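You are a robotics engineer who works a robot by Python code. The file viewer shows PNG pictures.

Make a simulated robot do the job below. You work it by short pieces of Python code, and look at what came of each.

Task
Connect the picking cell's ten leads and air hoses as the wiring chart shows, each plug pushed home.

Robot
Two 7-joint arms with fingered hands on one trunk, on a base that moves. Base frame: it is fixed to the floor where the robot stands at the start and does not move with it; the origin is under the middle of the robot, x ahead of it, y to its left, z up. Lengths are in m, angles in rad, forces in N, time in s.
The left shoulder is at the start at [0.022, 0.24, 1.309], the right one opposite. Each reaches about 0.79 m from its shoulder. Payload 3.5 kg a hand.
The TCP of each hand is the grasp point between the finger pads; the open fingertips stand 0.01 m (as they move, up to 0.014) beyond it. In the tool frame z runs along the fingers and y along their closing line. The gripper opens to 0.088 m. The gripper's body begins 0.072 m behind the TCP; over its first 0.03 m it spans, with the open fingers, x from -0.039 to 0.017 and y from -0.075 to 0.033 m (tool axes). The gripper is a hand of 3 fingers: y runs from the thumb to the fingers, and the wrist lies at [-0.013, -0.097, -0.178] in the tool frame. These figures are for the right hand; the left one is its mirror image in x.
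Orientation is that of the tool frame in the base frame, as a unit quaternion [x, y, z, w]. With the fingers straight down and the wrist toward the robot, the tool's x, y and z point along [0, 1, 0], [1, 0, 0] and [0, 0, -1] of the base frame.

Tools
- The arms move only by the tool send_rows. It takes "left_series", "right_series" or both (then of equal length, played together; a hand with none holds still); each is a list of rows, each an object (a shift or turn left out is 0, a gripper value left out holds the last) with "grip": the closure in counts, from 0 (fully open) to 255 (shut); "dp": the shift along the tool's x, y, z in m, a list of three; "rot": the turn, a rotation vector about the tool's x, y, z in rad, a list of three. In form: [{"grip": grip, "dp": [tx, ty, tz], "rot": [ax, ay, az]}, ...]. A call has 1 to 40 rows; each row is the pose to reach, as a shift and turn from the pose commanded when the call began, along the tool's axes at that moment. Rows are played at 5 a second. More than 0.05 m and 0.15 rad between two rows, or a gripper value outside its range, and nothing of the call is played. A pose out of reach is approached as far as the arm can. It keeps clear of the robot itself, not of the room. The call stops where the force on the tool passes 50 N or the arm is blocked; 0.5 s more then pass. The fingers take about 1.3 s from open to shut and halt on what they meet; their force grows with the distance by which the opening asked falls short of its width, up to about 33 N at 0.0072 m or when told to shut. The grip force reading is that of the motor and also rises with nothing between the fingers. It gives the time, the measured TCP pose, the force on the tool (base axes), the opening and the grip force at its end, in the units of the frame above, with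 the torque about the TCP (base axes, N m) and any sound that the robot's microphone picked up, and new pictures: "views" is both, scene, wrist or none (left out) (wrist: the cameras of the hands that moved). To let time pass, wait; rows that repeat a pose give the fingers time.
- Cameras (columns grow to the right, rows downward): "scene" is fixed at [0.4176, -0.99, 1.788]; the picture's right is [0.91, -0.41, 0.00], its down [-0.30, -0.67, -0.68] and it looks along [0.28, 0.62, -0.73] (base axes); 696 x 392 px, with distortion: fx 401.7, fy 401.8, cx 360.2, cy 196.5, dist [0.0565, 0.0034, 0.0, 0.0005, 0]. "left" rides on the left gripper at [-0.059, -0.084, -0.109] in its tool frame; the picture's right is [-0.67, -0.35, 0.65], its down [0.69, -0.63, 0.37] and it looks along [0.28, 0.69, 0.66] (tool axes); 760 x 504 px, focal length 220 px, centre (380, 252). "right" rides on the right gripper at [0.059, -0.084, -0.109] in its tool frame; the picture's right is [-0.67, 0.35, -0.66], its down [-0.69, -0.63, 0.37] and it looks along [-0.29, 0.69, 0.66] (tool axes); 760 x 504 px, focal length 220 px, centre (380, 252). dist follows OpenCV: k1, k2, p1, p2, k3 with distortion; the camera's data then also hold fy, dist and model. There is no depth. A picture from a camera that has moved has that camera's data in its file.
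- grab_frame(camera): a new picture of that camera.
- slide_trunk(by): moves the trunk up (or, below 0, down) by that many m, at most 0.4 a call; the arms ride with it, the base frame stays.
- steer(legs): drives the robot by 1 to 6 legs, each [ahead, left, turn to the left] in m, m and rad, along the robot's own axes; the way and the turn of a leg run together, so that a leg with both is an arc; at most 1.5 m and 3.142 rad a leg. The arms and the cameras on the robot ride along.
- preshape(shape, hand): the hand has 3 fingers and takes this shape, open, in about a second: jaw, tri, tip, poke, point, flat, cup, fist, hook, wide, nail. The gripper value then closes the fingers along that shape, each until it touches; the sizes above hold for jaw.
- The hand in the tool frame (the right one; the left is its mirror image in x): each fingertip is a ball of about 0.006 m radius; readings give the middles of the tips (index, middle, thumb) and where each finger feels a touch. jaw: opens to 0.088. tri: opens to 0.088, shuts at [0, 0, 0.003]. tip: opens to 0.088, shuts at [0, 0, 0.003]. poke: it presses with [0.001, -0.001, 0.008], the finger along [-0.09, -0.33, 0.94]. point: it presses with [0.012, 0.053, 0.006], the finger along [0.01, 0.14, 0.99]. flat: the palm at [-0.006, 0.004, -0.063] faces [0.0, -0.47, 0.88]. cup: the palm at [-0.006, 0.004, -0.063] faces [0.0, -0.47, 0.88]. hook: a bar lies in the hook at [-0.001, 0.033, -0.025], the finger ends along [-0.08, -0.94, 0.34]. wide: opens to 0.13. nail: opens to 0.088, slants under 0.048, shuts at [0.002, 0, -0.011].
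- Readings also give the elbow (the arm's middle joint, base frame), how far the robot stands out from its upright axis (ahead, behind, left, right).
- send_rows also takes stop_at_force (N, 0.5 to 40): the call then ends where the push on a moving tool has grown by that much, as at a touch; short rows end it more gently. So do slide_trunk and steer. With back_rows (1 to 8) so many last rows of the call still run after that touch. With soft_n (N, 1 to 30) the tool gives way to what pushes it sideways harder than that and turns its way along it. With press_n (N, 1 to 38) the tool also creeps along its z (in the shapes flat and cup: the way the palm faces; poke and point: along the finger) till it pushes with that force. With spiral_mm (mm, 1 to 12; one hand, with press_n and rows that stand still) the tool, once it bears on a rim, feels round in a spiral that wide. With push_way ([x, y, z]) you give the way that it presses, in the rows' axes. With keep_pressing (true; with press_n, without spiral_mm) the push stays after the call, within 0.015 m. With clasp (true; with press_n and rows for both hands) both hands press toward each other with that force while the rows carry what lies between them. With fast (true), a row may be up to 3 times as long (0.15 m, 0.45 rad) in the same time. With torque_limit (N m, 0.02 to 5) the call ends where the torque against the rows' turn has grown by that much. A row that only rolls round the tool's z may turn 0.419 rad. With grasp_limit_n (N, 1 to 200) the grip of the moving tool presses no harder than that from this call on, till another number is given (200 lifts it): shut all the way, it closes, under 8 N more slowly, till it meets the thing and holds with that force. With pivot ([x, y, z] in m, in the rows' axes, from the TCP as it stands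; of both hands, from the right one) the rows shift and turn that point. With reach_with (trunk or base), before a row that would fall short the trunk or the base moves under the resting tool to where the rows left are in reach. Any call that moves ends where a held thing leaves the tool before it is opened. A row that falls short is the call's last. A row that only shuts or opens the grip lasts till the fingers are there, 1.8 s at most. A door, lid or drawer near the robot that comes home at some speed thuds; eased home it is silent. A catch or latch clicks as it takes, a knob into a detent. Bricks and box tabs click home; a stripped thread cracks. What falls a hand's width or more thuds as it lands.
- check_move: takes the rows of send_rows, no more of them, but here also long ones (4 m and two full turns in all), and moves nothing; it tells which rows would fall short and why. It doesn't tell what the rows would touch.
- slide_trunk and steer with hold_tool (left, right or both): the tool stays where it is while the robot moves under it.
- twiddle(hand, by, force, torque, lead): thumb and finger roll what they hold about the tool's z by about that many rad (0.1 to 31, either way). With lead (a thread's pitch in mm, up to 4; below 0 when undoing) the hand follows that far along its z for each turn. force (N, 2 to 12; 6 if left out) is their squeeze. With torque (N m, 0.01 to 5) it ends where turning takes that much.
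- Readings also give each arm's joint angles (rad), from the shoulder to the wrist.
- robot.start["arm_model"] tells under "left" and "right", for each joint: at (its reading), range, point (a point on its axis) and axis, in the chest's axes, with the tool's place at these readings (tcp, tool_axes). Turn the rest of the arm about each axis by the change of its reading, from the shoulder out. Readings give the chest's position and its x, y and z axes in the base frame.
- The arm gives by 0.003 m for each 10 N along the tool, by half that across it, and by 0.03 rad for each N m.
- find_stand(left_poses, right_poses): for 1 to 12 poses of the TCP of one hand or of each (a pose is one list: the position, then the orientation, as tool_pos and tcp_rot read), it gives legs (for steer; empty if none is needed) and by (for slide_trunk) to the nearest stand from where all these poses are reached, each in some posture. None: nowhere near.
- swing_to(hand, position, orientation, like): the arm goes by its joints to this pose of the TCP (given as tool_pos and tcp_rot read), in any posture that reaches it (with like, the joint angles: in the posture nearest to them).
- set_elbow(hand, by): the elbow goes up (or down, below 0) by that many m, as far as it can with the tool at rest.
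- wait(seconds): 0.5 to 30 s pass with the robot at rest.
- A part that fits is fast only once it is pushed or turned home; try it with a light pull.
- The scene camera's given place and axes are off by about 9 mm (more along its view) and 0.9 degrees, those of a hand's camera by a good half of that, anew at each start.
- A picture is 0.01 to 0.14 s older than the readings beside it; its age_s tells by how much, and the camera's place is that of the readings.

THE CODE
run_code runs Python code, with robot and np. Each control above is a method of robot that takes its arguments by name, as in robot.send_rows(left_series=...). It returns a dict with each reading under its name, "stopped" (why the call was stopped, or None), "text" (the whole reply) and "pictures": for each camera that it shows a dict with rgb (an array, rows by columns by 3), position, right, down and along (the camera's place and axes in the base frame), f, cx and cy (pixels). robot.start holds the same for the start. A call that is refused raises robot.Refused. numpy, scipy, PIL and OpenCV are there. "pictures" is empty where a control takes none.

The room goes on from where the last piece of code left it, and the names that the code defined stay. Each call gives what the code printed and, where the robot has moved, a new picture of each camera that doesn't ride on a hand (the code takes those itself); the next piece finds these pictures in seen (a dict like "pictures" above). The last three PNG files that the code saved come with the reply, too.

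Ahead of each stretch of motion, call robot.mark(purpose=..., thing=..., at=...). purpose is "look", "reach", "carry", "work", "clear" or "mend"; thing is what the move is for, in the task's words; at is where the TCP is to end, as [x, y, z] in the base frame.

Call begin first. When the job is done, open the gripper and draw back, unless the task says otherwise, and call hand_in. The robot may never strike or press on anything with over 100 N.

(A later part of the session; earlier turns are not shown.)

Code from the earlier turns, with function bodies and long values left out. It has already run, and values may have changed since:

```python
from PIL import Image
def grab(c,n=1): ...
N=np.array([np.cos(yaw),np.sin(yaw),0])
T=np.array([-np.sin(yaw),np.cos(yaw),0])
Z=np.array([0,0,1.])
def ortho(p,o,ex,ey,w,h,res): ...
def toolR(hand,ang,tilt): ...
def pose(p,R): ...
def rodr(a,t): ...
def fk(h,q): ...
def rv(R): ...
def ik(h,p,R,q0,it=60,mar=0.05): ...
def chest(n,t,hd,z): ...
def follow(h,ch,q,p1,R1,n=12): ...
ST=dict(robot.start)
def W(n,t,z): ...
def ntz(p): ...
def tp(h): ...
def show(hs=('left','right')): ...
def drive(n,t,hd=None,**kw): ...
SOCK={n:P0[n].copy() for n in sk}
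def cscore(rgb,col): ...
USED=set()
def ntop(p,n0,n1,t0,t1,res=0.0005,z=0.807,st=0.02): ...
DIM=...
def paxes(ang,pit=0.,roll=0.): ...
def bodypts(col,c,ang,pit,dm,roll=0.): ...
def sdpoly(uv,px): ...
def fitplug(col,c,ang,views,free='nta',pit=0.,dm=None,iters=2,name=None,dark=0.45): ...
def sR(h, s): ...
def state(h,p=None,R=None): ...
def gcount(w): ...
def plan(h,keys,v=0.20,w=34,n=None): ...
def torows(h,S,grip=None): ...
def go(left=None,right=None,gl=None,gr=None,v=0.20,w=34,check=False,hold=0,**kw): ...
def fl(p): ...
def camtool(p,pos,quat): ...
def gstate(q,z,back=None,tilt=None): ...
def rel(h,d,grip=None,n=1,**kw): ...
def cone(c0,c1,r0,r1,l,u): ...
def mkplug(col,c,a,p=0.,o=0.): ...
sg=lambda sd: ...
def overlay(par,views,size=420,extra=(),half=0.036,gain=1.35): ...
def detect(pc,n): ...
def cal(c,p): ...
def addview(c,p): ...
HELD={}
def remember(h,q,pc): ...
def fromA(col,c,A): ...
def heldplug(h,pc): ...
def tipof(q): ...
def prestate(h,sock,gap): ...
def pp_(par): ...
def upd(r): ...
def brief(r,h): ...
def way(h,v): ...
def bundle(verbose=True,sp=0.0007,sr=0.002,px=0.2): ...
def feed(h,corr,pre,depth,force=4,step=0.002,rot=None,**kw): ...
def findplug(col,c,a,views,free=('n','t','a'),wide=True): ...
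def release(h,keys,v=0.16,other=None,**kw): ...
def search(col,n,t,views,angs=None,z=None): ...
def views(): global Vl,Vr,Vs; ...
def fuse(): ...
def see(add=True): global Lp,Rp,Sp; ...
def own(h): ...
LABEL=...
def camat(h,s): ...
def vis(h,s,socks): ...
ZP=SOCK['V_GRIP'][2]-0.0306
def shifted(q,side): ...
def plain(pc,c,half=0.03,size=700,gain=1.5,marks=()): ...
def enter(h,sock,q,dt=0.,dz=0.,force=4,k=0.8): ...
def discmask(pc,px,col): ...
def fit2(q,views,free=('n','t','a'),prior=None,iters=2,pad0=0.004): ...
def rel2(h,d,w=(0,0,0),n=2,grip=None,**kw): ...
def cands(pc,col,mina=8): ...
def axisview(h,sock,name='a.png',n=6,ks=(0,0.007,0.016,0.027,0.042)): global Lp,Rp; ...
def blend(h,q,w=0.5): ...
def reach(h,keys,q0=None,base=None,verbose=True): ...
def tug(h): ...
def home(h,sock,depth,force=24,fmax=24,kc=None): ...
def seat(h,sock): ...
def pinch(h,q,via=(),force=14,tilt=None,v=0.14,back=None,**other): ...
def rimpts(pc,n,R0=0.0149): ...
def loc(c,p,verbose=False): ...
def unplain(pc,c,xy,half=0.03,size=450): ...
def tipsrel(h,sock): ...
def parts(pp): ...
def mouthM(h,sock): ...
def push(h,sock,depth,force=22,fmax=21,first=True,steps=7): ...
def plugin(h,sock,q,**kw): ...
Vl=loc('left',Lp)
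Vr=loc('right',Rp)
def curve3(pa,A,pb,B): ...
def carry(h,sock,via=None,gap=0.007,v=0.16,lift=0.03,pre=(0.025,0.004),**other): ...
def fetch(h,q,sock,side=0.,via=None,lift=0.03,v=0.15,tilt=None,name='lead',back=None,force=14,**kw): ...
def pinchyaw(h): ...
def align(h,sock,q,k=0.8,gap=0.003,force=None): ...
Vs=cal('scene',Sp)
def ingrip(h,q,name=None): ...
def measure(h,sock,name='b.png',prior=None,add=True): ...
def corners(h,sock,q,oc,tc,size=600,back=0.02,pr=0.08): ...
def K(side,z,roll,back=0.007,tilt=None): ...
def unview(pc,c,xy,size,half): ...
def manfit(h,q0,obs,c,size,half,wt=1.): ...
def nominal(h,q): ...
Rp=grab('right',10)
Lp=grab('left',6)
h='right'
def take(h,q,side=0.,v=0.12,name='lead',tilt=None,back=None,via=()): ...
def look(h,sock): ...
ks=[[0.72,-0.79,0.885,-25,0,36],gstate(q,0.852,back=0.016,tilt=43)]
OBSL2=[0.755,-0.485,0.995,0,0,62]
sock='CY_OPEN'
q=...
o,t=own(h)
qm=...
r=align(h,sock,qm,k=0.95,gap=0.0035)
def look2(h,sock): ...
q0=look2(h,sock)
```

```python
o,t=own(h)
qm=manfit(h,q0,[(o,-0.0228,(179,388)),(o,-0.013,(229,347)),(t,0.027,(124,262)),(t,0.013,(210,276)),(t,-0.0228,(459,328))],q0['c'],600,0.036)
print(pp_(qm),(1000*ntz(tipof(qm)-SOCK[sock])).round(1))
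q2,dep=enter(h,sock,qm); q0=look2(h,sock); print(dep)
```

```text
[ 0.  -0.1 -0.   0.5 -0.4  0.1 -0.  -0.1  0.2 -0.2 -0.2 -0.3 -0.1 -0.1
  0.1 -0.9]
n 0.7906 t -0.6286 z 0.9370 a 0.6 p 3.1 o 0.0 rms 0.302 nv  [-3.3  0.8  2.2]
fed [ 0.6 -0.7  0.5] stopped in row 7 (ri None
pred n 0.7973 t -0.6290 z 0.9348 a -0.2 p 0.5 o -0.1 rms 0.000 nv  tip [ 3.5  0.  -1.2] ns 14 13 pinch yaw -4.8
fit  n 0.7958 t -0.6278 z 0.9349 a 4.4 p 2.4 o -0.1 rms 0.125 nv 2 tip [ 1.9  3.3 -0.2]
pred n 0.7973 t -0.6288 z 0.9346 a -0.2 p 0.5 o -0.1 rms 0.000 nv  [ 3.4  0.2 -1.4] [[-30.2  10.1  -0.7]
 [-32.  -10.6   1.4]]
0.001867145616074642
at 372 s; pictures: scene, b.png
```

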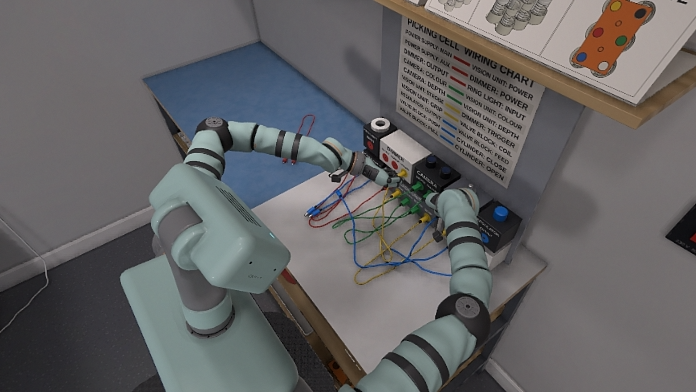

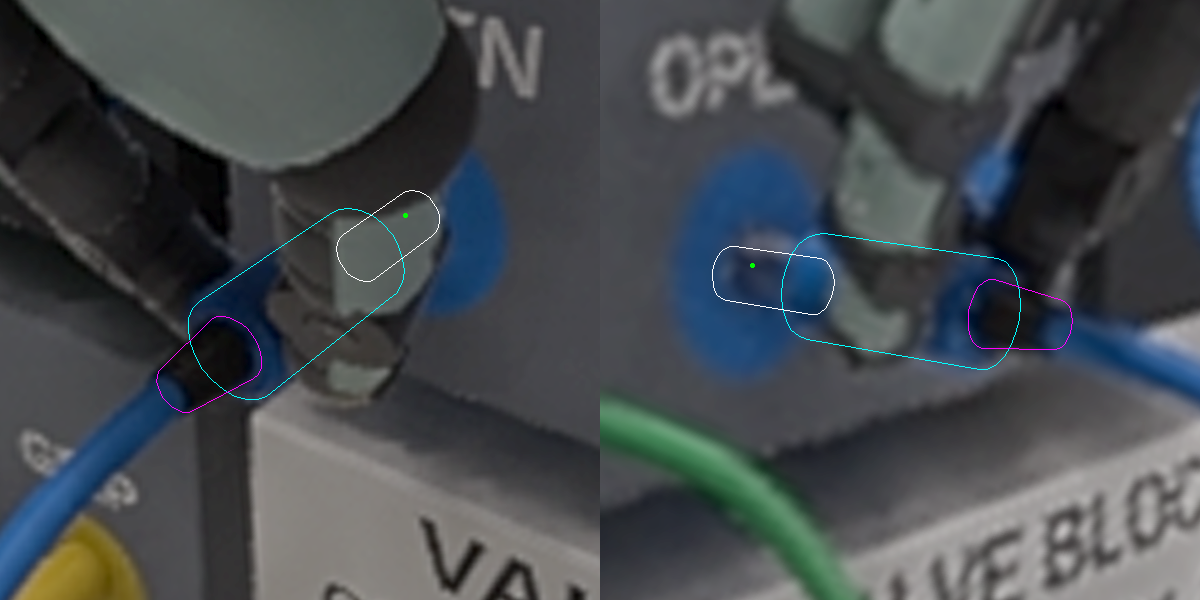

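```python
def push(h,sock,depth=0,force=22,fmax=21,first=True,steps=7,d0=(0,0,0)):
    D=DIM[HELD[h]['col']]; sgn=1 if h=='left' else -1; heard=None
    for i in range(steps):
        M,F=mouthM(h,sock); m=ntz(M); f=ntz(F); p,R=tp(h)
        m=np.sign(m)*np.maximum(0,np.abs(m)-0.025); w=np.clip(0.75*m,-0.09,0.09); w[0]=w[0]*(D is DIM['g']); w=W(*w)
        d=np.cross(w,p-SOCK[sock]); adv=0.006 if i==0 else 0.004 if -f[0]<14 else 0.002 if -f[0]<fmax else 0.
        if i==0: d=d+W(*d0)
        if i==0 and first: d=d+sgn*0.0016*T; w=w-sgn*np.radians(2.5)*Z
        elif first and i<3: d=d+sgn*0.0005*T; w=w-sgn*np.radians(1.5)*Z
        d=d+adv*N; rows=[{'grip':255,'dp':[float(x) for x in R.T@d*u],'rot':[float(x) for x in R.T@w*u]} for u in ((0.2,0.6,1) if i==0 else (0.5,1))]
        r=upd(robot.send_rows(**{h+'_series':rows},grasp_limit_n=force)); M,F=mouthM(h,sock); ft=ST[h+'_fingertips']
        print(' step',i,'F',ntz(F).round(1),'M',ntz(M).round(2),'gf',ST[h+'_gripper_force'],'tips',ft[0],ft[2],'gap',round((SOCK[sock]-tp(h)[0])@N*1000,1),r['stopped'],r.get('heard'))
        if r.get('heard') or r['stopped'] or (SOCK[sock]-tp(h)[0])@N<0.0105 or ft[0][1]-ft[2][1]<0.011: heard=r.get('heard'); break
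    return seat(h,sock),heard
q3,hd=push(h,sock,d0=(0,0,0.001))
```

```text
step 0 F [-2.8  0.9 -0.6] M [0.02 0.   0.01] gf 21.2 tips [0.0002, 0.0089, 0.0043] [0.0013, -0.0112, 0.0021] gap 26.2 None None
 step 1 F [-7.2  1.6 -1.4] M [-0.03 -0.01  0.  ] gf 22.2 tips [0.0009, 0.0092, 0.0042] [0.0021, -0.0094, 0.0028] gap 23.1 None None
 step 2 F [-12.2   2.4  -1.4] M [-0.01 -0.08  0.02] gf 22.0 tips [0.0009, 0.0092, 0.0042] [0.0033, -0.0097, 0.0014] gap 19.7 None None
 step 3 F [-10.6   0.9  -1.6] M [-0.01 -0.03  0.02] gf 21.4 tips [0.0009, 0.0092, 0.0042] [0.0033, -0.0097, 0.0014] gap 16.6 None snap
seat [-13.3   0.2   0.1] 0.143
at 375 s; pictures: scene, c.png
```

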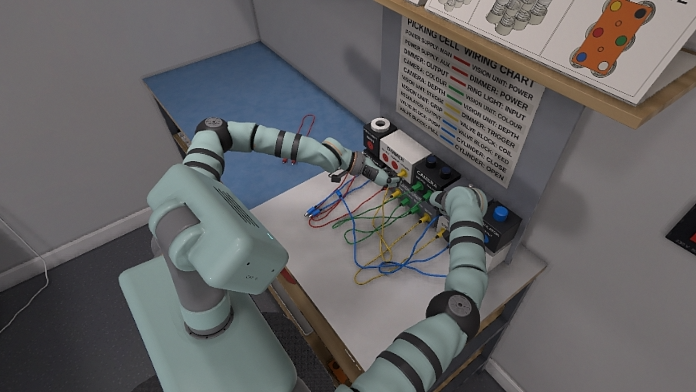

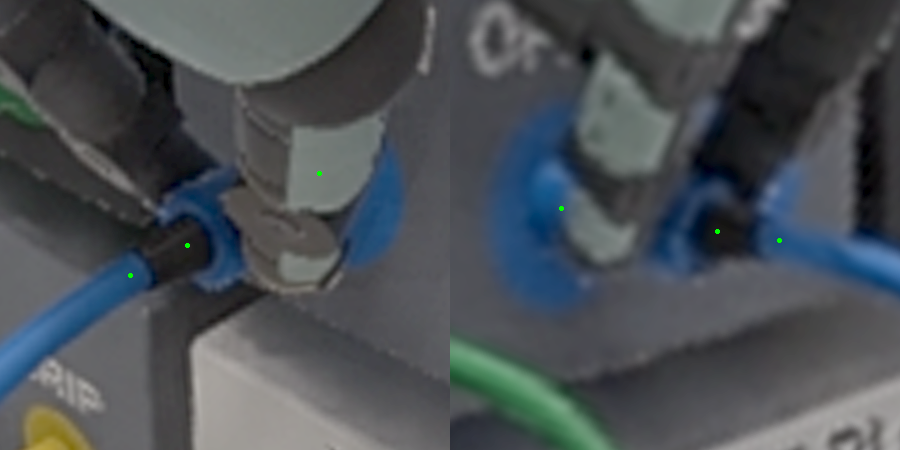

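```python
tug(h); USED.add(sock)
kl=[[0.69,-0.40,0.99,10,0,48],[0.625,-0.315,0.915,30,0,32]]; kr=[[0.735,-0.70,0.99,-8,0,28],[0.72,-0.86,0.96,-20,0,30]]
reach('left',kl)
robot.mark(purpose='clear',thing='blue plug in cylinder OPEN; left hand to the last blue hose',at=fl(W(*kr[-1][:3])))
r=release(h,kr,other=dict(left=kl),hold=1); print(r['stopped'],r.get('heard')); show()
see(); ntop(Vl,0.52,0.84,-0.50,-0.18,res=0.0003,st=0.02).save('a.png'); Image.fromarray(np.hstack([Lp['rgb'],Rp['rgb']])).save('c.png'); Image.fromarray(plain(Vl,W(0.685,-0.285,0.81),half=0.06,size=700)).save('b.png')
```

```text
pull [ 1.2  2.9 -1.2] None
[ 0.69 -0.4   0.99 10.    0.   48.  ] err 0.3 q [ 1.3   1.62 -1.34  1.98  1.62 -0.31 -0.87] elbow [ 0.32 -0.18  1.2 ]
[ 0.625 -0.315  0.915 30.     0.    32.   ] err 0.2 q [ 1.15  1.77 -1.42  2.03  1.42 -0.3  -0.42] elbow [ 0.27 -0.17  1.21]
None None
left ntz [ 0.6255 -0.3162  0.9155] F [-0.4 -0.5  0. ] w 0.0234 gf 0.1 elb [ 0.27 -0.17  1.21] q [ 1.18  1.77 -1.44  2.03  1.42 -0.3  -0.41]
right ntz [ 0.7177 -0.8591  0.9604] F [-0.1 -0.6 -0.1] w 0.0239 gf 0.1 elb [ 0.43 -1.14  1.19] q [ 1.54  1.18 -1.45  1.83  1.39 -0.7   0.01]
base [ 0.129 -0.703] 12.4 chest z 1.1472 t 380.9 stopped None
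at 381 s; pictures: scene, a.png, c.png, b.png
```

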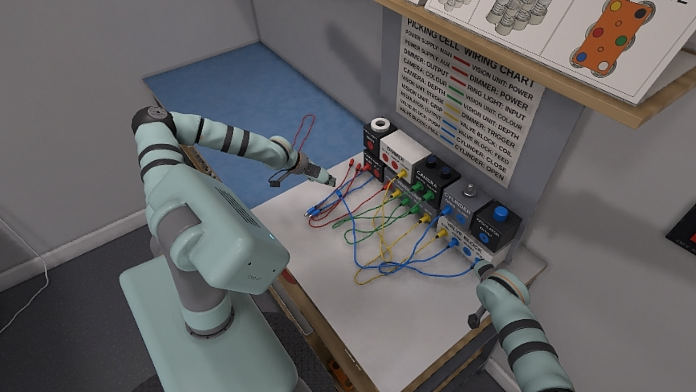

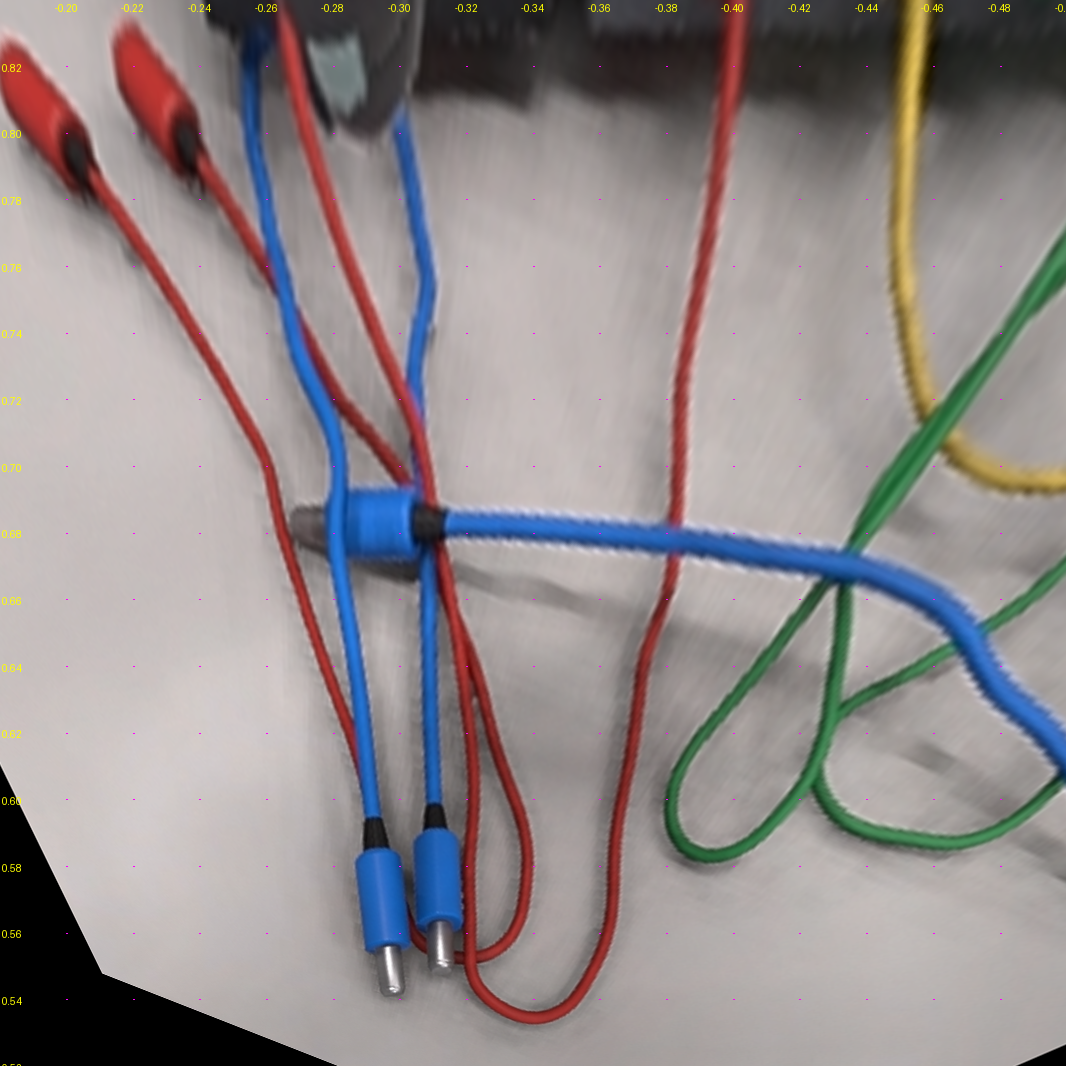

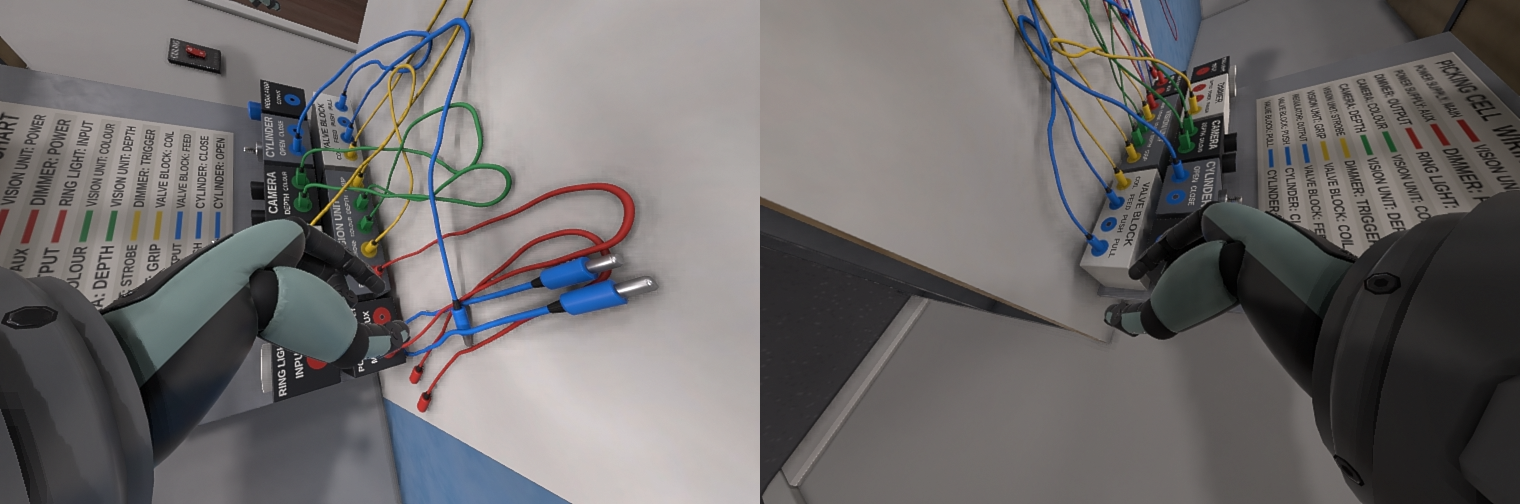

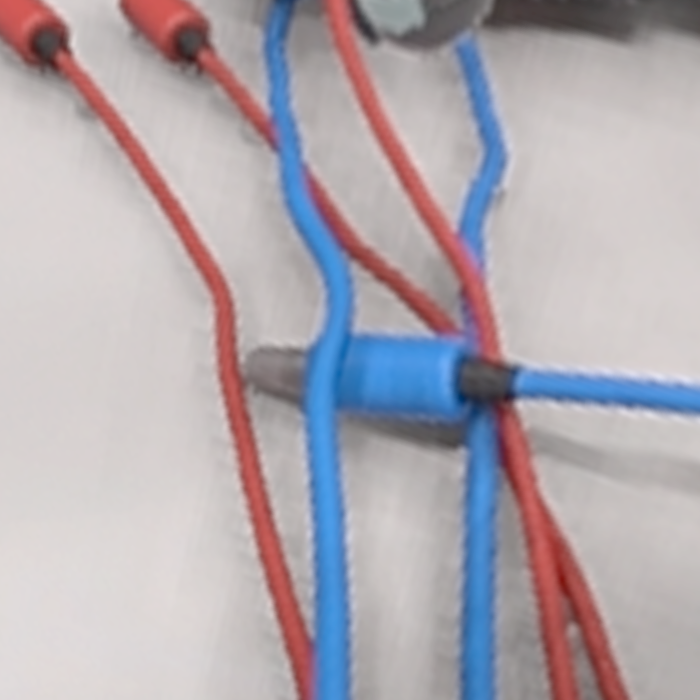

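```python
h='left'; V0=Vl
q=fit2(mkplug('b',W(0.68,-0.29,0.811),np.radians(90),np.radians(-18)),[Vl,Vs],free=('n','t','z','a','p'),prior=dict(n=.004,t=.004,z=.003,a=.1,p=.15),iters=3,pad0=0.002); print(pp_(q))
k=[0.680,-0.305,0.858,88,0,26]; reach(h,[k,[0.68,-0.296,0.817,88,0,26]])
robot.mark(purpose='reach',thing='blue air hose plug',at=fl(q['c']))
r=go(left=[k],hold=1); print(r['stopped']); see(add=False)
q=fit2(q,[Vl,V0],free=('n','t','z','a','p'),prior=dict(n=.004,t=.004,z=.003,a=.1,p=.15),iters=3,pad0=0.002); print(pp_(q))
overlay(q,[Vl,V0],size=600,half=0.04).save('a.png'); Image.fromarray(np.hstack([Lp['rgb'],Rp['rgb']])).save('c.png')
```

```text
n 0.6801 t -0.2925 z 0.8094 a 77.2 p -9.7 o 0.0 rms 0.174 nv 2
[ 0.68  -0.305  0.858 88.     0.    26.   ] err 0.0 q [ 1.07  1.32 -1.23  1.81  0.96 -1.3   1.27] elbow [ 0.36 -0.21  1.12]
[ 0.68  -0.296  0.817 88.     0.    26.   ] err 0.1 q [ 1.01  1.27 -1.25  1.73  0.85 -1.21  1.27] elbow [ 0.37 -0.21  1.1 ]
None
n 0.6808 t -0.2918 z 0.8099 a 78.5 p -5.6 o 0.0 rms 0.188 nv 2
at 384 s; pictures: scene, a.png, c.png
```

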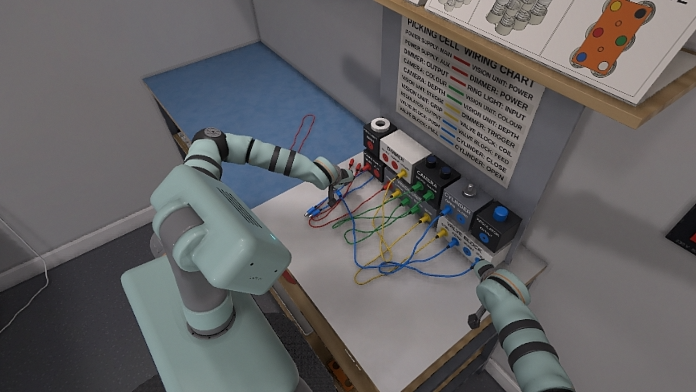

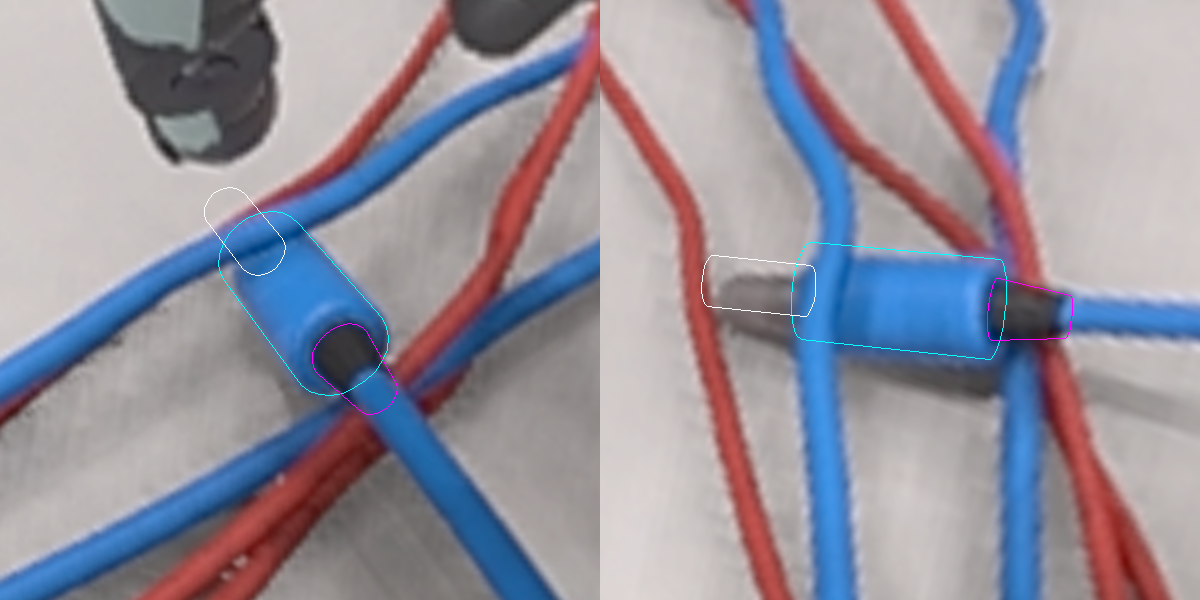

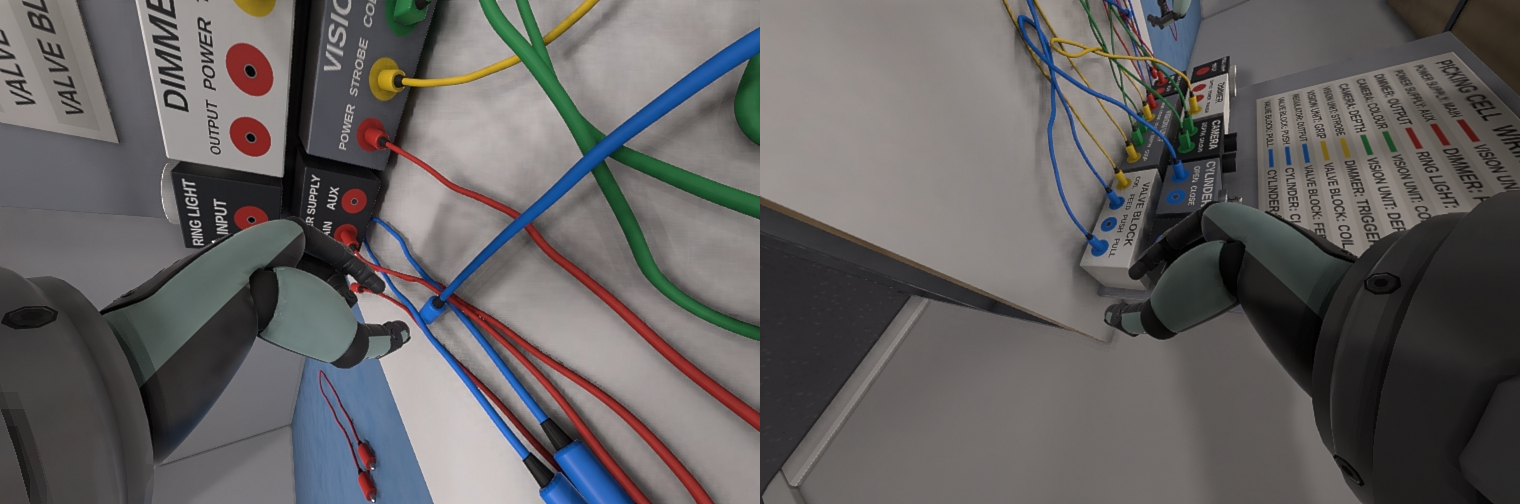

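```python
qm=manfit(h,q,[(Vl,-0.0228,(373,384)),(Vl,-0.013,(343,345)),(V0,-0.0228,(463,314)),(V0,-0.013,(395,310)),(V0,0.027,(127,304))],q['c'],600,0.04,wt=0)
print(pp_(qm)); overlay(qm,[Vl,V0],size=600,half=0.04).save('a.png'); print(ntz(qm['c']-0.006*paxes(qm['a'],qm['p'])[0]))
```

```text
[-0.2  0.  -0.1 -0.3 -0.4 -0.5  0.3  0.   0.4  0.   0.3  0.1  0.   0.
  0.1  0. ]
n 0.6818 t -0.2921 z 0.8078 a 74.5 p -14.5 o 0.0 rms 0.237 nv 
[ 0.68029279 -0.29771245  0.8092962 ]
at 384 s; pictures: a.png
```

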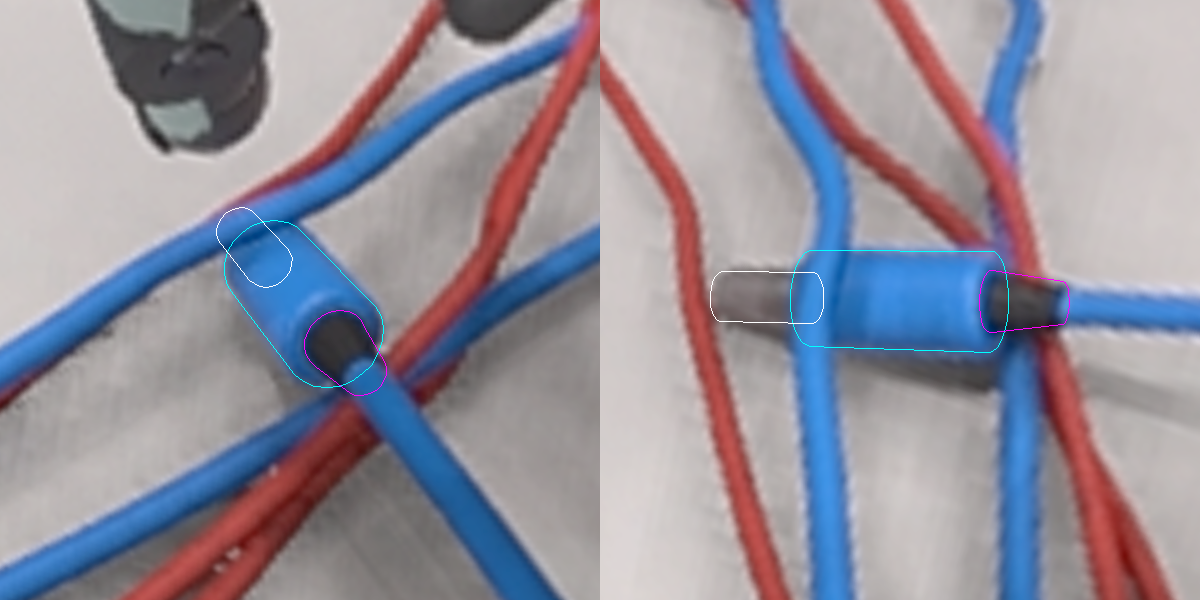

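```python
q=qm; d=paxes(q['a'])[0]; c=ntz(q['c']-0.004*d); hd=np.degrees(q['a'])
r=go(left=[[c[0],c[1],0.830,hd,0,26],[c[0],c[1],0.8130,hd,0,26]],gl=gcount(0.020),v=0.10,hold=1); print(r['stopped'],ntz(ST[h+'_ft_force']).round(1),ST.get(h+'_touch'),state(h).round(4))
r=upd(robot.send_rows(left_series=[{'grip':255}]*2,grasp_limit_n=12)); ft=ST[h+'_fingertips']; print('shut',ST[h+'_gripper_force'],ft[::2],ST.get(h+'_touch'))
see(add=False); Image.fromarray(plain(Vl,q['c'],half=0.04,size=500)).save('a.png')
if ft[0][1]-ft[2][1]>0.018:
    robot.mark(purpose='carry',thing='blue hose plug out from under the other hose',at=fl(W(0.70,-0.354,0.813)))
    r=go(left=[[c[0]-0.006,c[1]-0.028,0.822,hd,0,26],[0.69,-0.350,0.824,66,0,26],[0.702,-0.354,0.8135,62,0,26]],v=0.08,hold=1); print(r['stopped'],ntz(ST[h+'_ft_force']).round(1),ST[h+'_fingertips'][::2])
    see(add=False); Image.fromarray(np.hstack([Lp['rgb'],Rp['rgb']])).save('c.png')
```

```text
None [ 0.1 -0.4  1.9] None [ 0.682  -0.296   0.814  74.8741 -0.3122 26.4277]
shut 11.8 [[-0.0113, 0.0038, 0.0026], [0.0067, -0.0029, -0.0001]] [[-0.0106, 0.0041, 0.002], None, [0.0029, -0.0014, -0.002]]
at 387 s; pictures: scene, a.png
```

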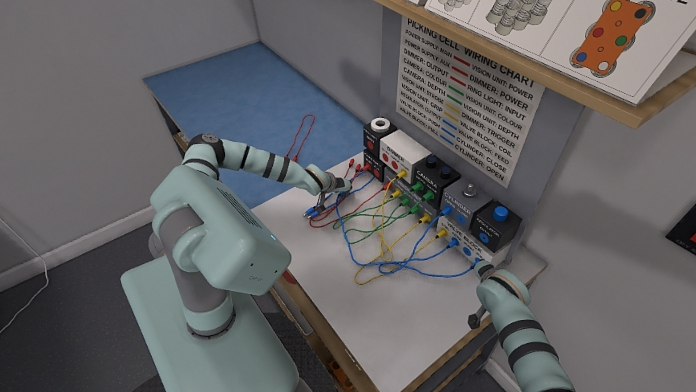

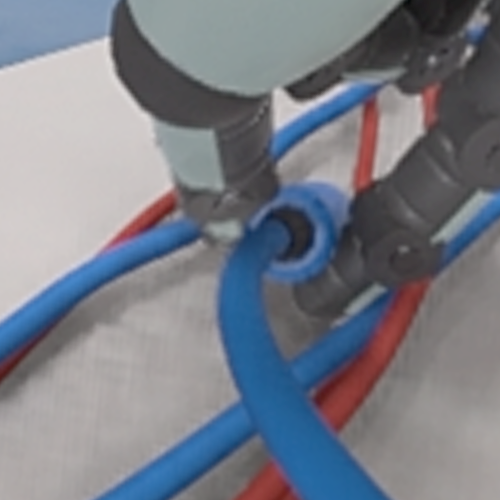

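```python
Lp=grab('left',6); Sp=grab('scene',6); views(); p,R=tp(h); print([ntz(p+R@np.array(f)).round(4) for f in ST[h+'_fingertips']],ntz(ST[h+'_ft_force']).round(1))
Image.fromarray(Lp['rgb']).resize((1520,1008),Image.BICUBIC).save('c.png'); Image.fromarray(plain(Vs,W(0.66,-0.36,0.82),half=0.16,size=800)).save('b.png')
```

```text
[array([ 0.6833, -0.3059,  0.8076]), array([ 0.6754, -0.3074,  0.8592]), array([ 0.6806, -0.2897,  0.818 ])] [ 1.2 -0.2  2.7]
at 388 s; pictures: c.png, b.png
```

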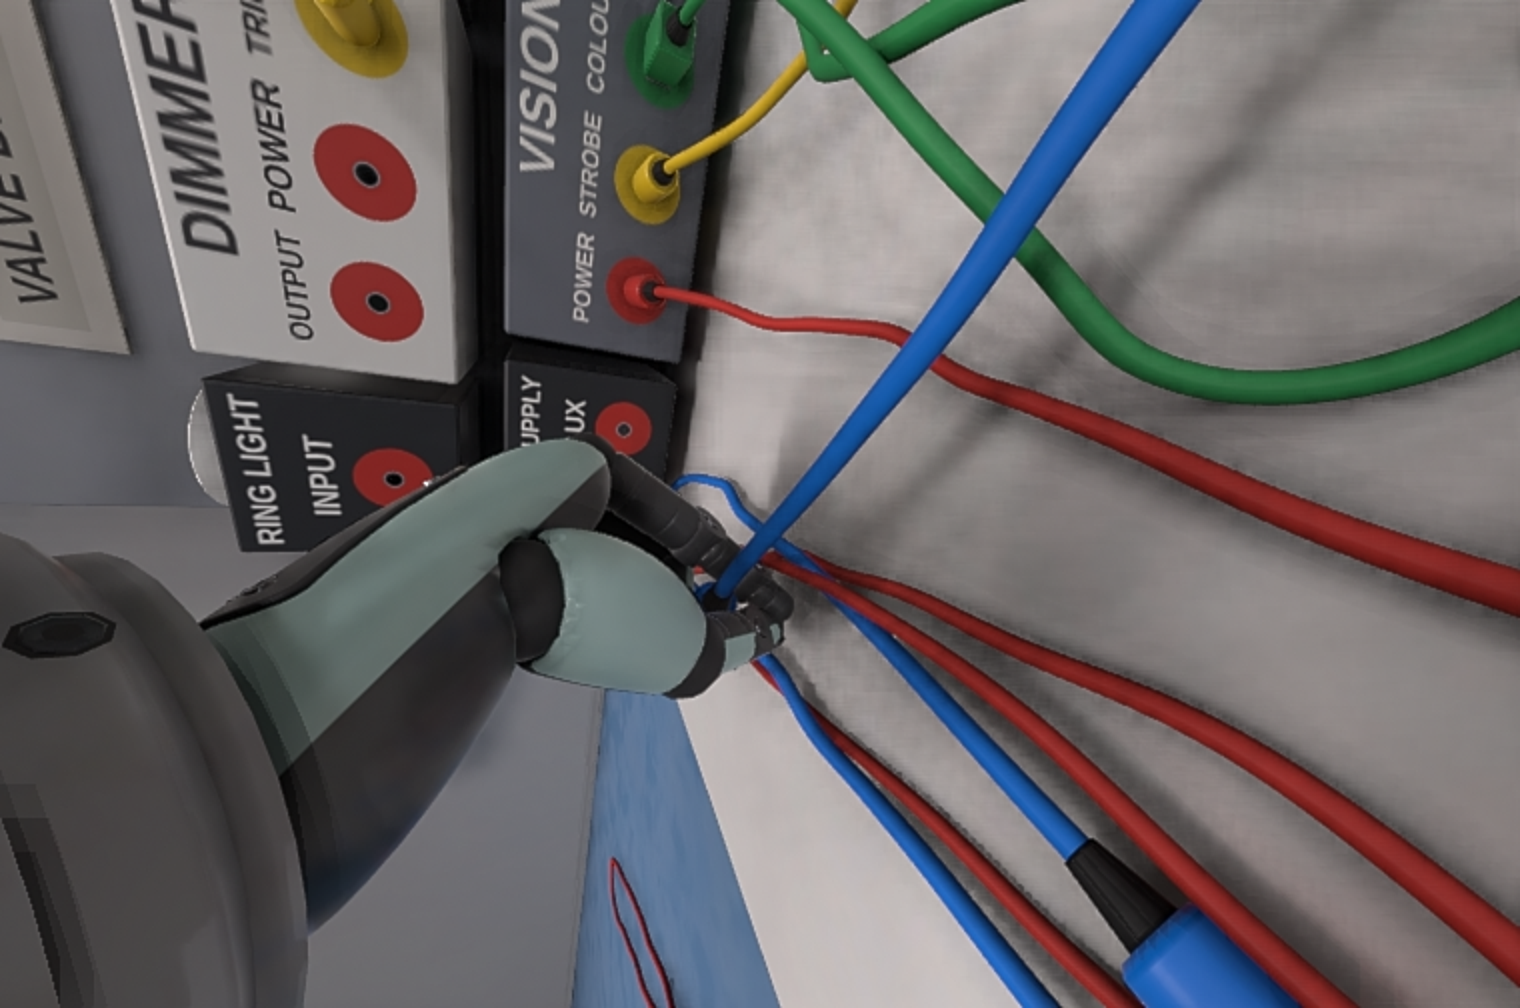

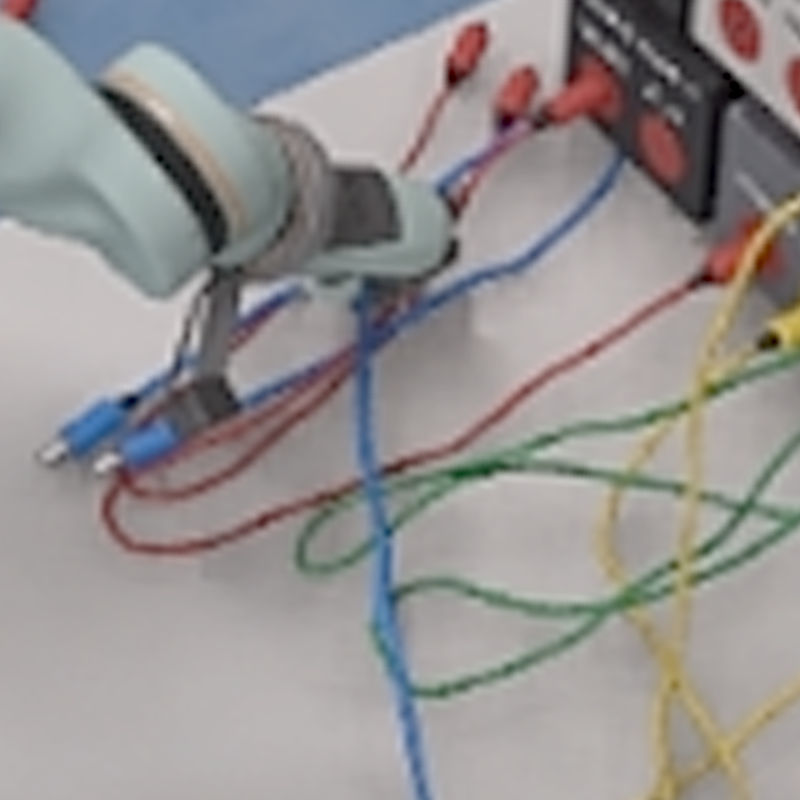

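```python
Lp=grab('left',8); Rp=grab('right',8); views(); p,R=tp(h); print(ST[h+'_fingertips'],ST[h+'_gripper_force'],ST.get('left_touch'))
Image.fromarray(np.hstack([plain(Vl,p+0.008*Z,half=0.04,size=700,gain=1.7),plain(Vs,p,half=0.06,size=700,gain=1.5)])).save('a.png')
```

```text
[[-0.0113, 0.0038, 0.0026], [0.0084, -0.0032, -0.0452], [0.0067, -0.0029, -0.0001]] 11.8 [[-0.0106, 0.0041, 0.002], None, [0.0029, -0.0014, -0.002]]
at 388 s; pictures: a.png
```

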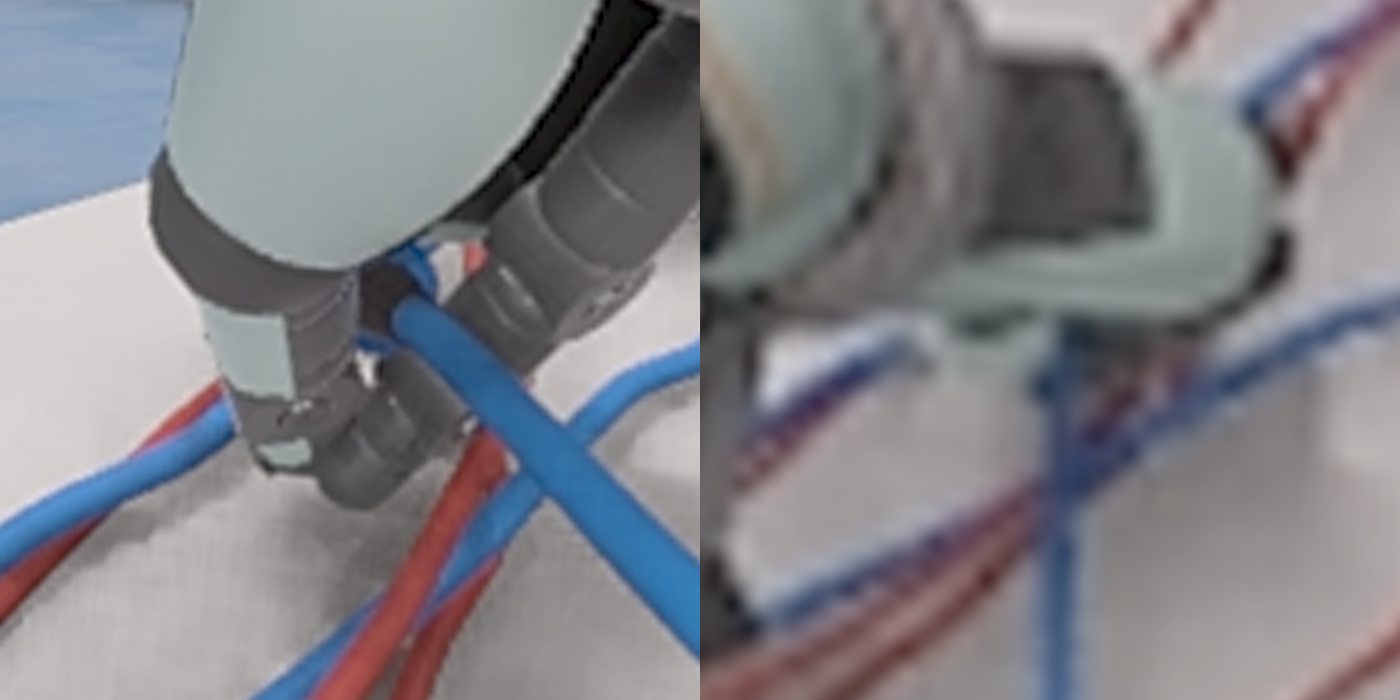

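```python
robot.mark(purpose='carry',thing='blue hose plug off the other hose',at=fl(W(0.728,-0.356,0.818)))
r=go(left=[[0.680,-0.303,0.84,75,0,32],[0.695,-0.335,0.842,62,0,34],[0.728,-0.356,0.828,50,0,30]],v=0.06,hold=1); print(r['stopped'],ntz(ST[h+'_ft_force']).round(1),ST[h+'_fingertips'][::2],r.get('heard'))
see(add=False); p,R=tp(h); Image.fromarray(Lp['rgb']).save('c.png')
Image.fromarray(np.hstack([plain(Vl,p,half=0.06,size=700,gain=1.7),plain(Vs,p,half=0.12,size=700,gain=1.5)])).save('a.png')
```

```text
None [ 0.3 -1.4  0.3] [[-0.0019, 0.0011, 0.0024], [0.0054, -0.003, 0.001]] None
at 391 s; pictures: scene, c.png, a.png
```

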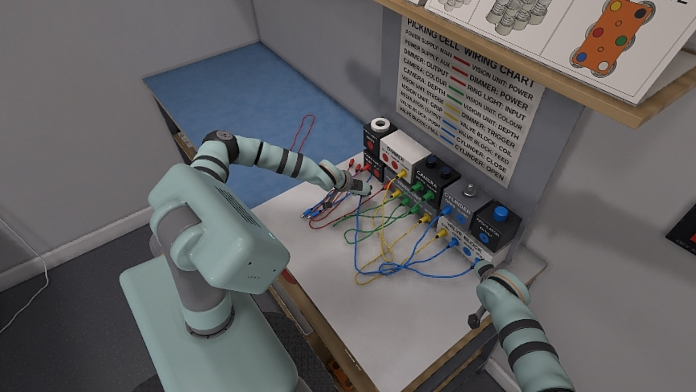

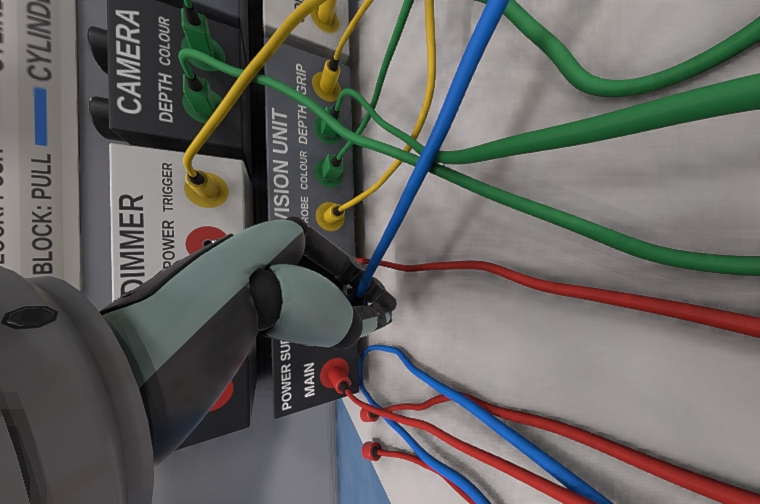

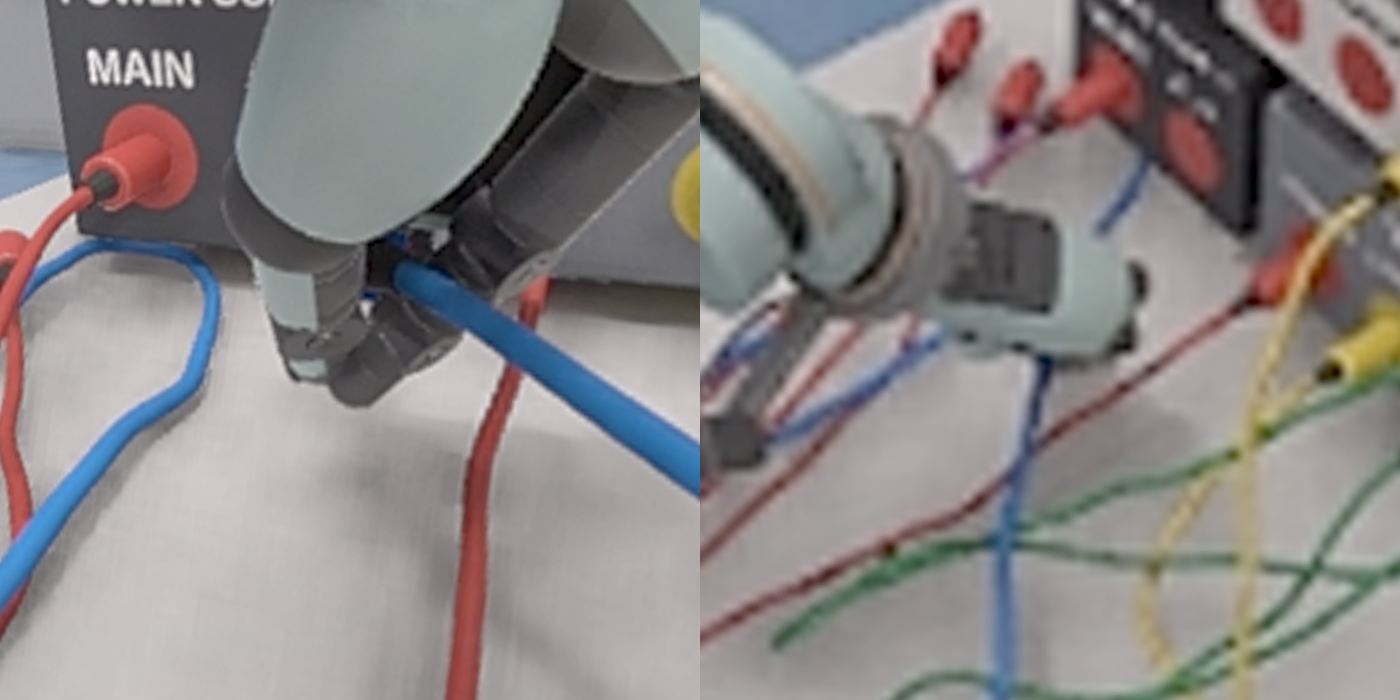

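```python
r=go(left=[[0.724,-0.357,0.8145,50,0,30]],v=0.05); r=rel(h,[0,0,0],grip=gcount(0.030)); print(r.get('heard'))
ks=[[0.712,-0.362,0.86,48,0,28],[0.65,-0.33,0.90,25,0,22],[0.585,-0.298,0.855,3,0,15]]
reach(h,ks+[[0.48,-0.36,0.95,20,0,12],[0.47,-0.58,1.0,60,0,8],[0.52,-0.80,0.97,90,0,5],[0.57,-0.79,0.815,92,0,5]])
robot.mark(purpose='reach',thing='blue air hose plug',at=fl(W(0.571,-0.295,0.811)))
r=go(left=ks,gl=gcount(0.024),v=0.14,hold=1); print(r['stopped'],r.get('heard'))
see(); ntop(Vl,0.52,0.82,-0.46,-0.20,res=0.0003,st=0.02).save('a.png'); Image.fromarray(np.hstack([Lp['rgb'],Rp['rgb']])).save('c.png'); print(cands(Vl,'b'))
```

```text
None
[ 0.712 -0.362  0.86  48.     0.    28.   ] err 0.2 q [ 1.2   1.35 -1.41  1.75  0.94 -0.63  0.46] elbow [ 0.37 -0.21  1.14]
[ 0.65 -0.33  0.9  25.    0.   22.  ] err 0.2 q [ 1.26  1.62 -1.48  1.79  2.18 -0.49 -1.01] elbow [ 0.31 -0.18  1.19]
[ 0.585 -0.298  0.855  3.     0.    15.   ] err 0.3 q [ 1.    1.62 -1.33  1.63  2.75 -0.92 -1.66] elbow [ 0.3  -0.18  1.17]
[ 0.48 -0.36  0.95 20.    0.   12.  ] err 0.1 q [ 1.05  2.1  -1.29  2.32  2.46 -0.59 -1.1 ] elbow [ 0.19 -0.18  1.27]
[ 0.47 -0.58  1.   60.    0.    8.  ] err 22.4 q [-1.1   2.52  1.47  2.46  1.53 -1.29  1.63] elbow [ 0.37 -0.28  1.28]
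[ 0.52 -0.8   0.97 90.    0.    5.  ] err 216.8 q [-1.1   2.52  1.59  2.42  1.37 -1.21  2.13] elbow [ 0.37 -0.28  1.28]
[ 0.57  -0.79   0.815 92.     0.     5.   ] err 273.0 q [-1.1   2.52  1.21  2.43  1.16 -1.    2.11] elbow [ 0.37 -0.27  1.27]
None None
[([0.572, -0.316], 297), ([0.555, -0.293], 343), ([0.673, -0.272], 695)]
at 396 s; pictures: scene, a.png, c.png
```

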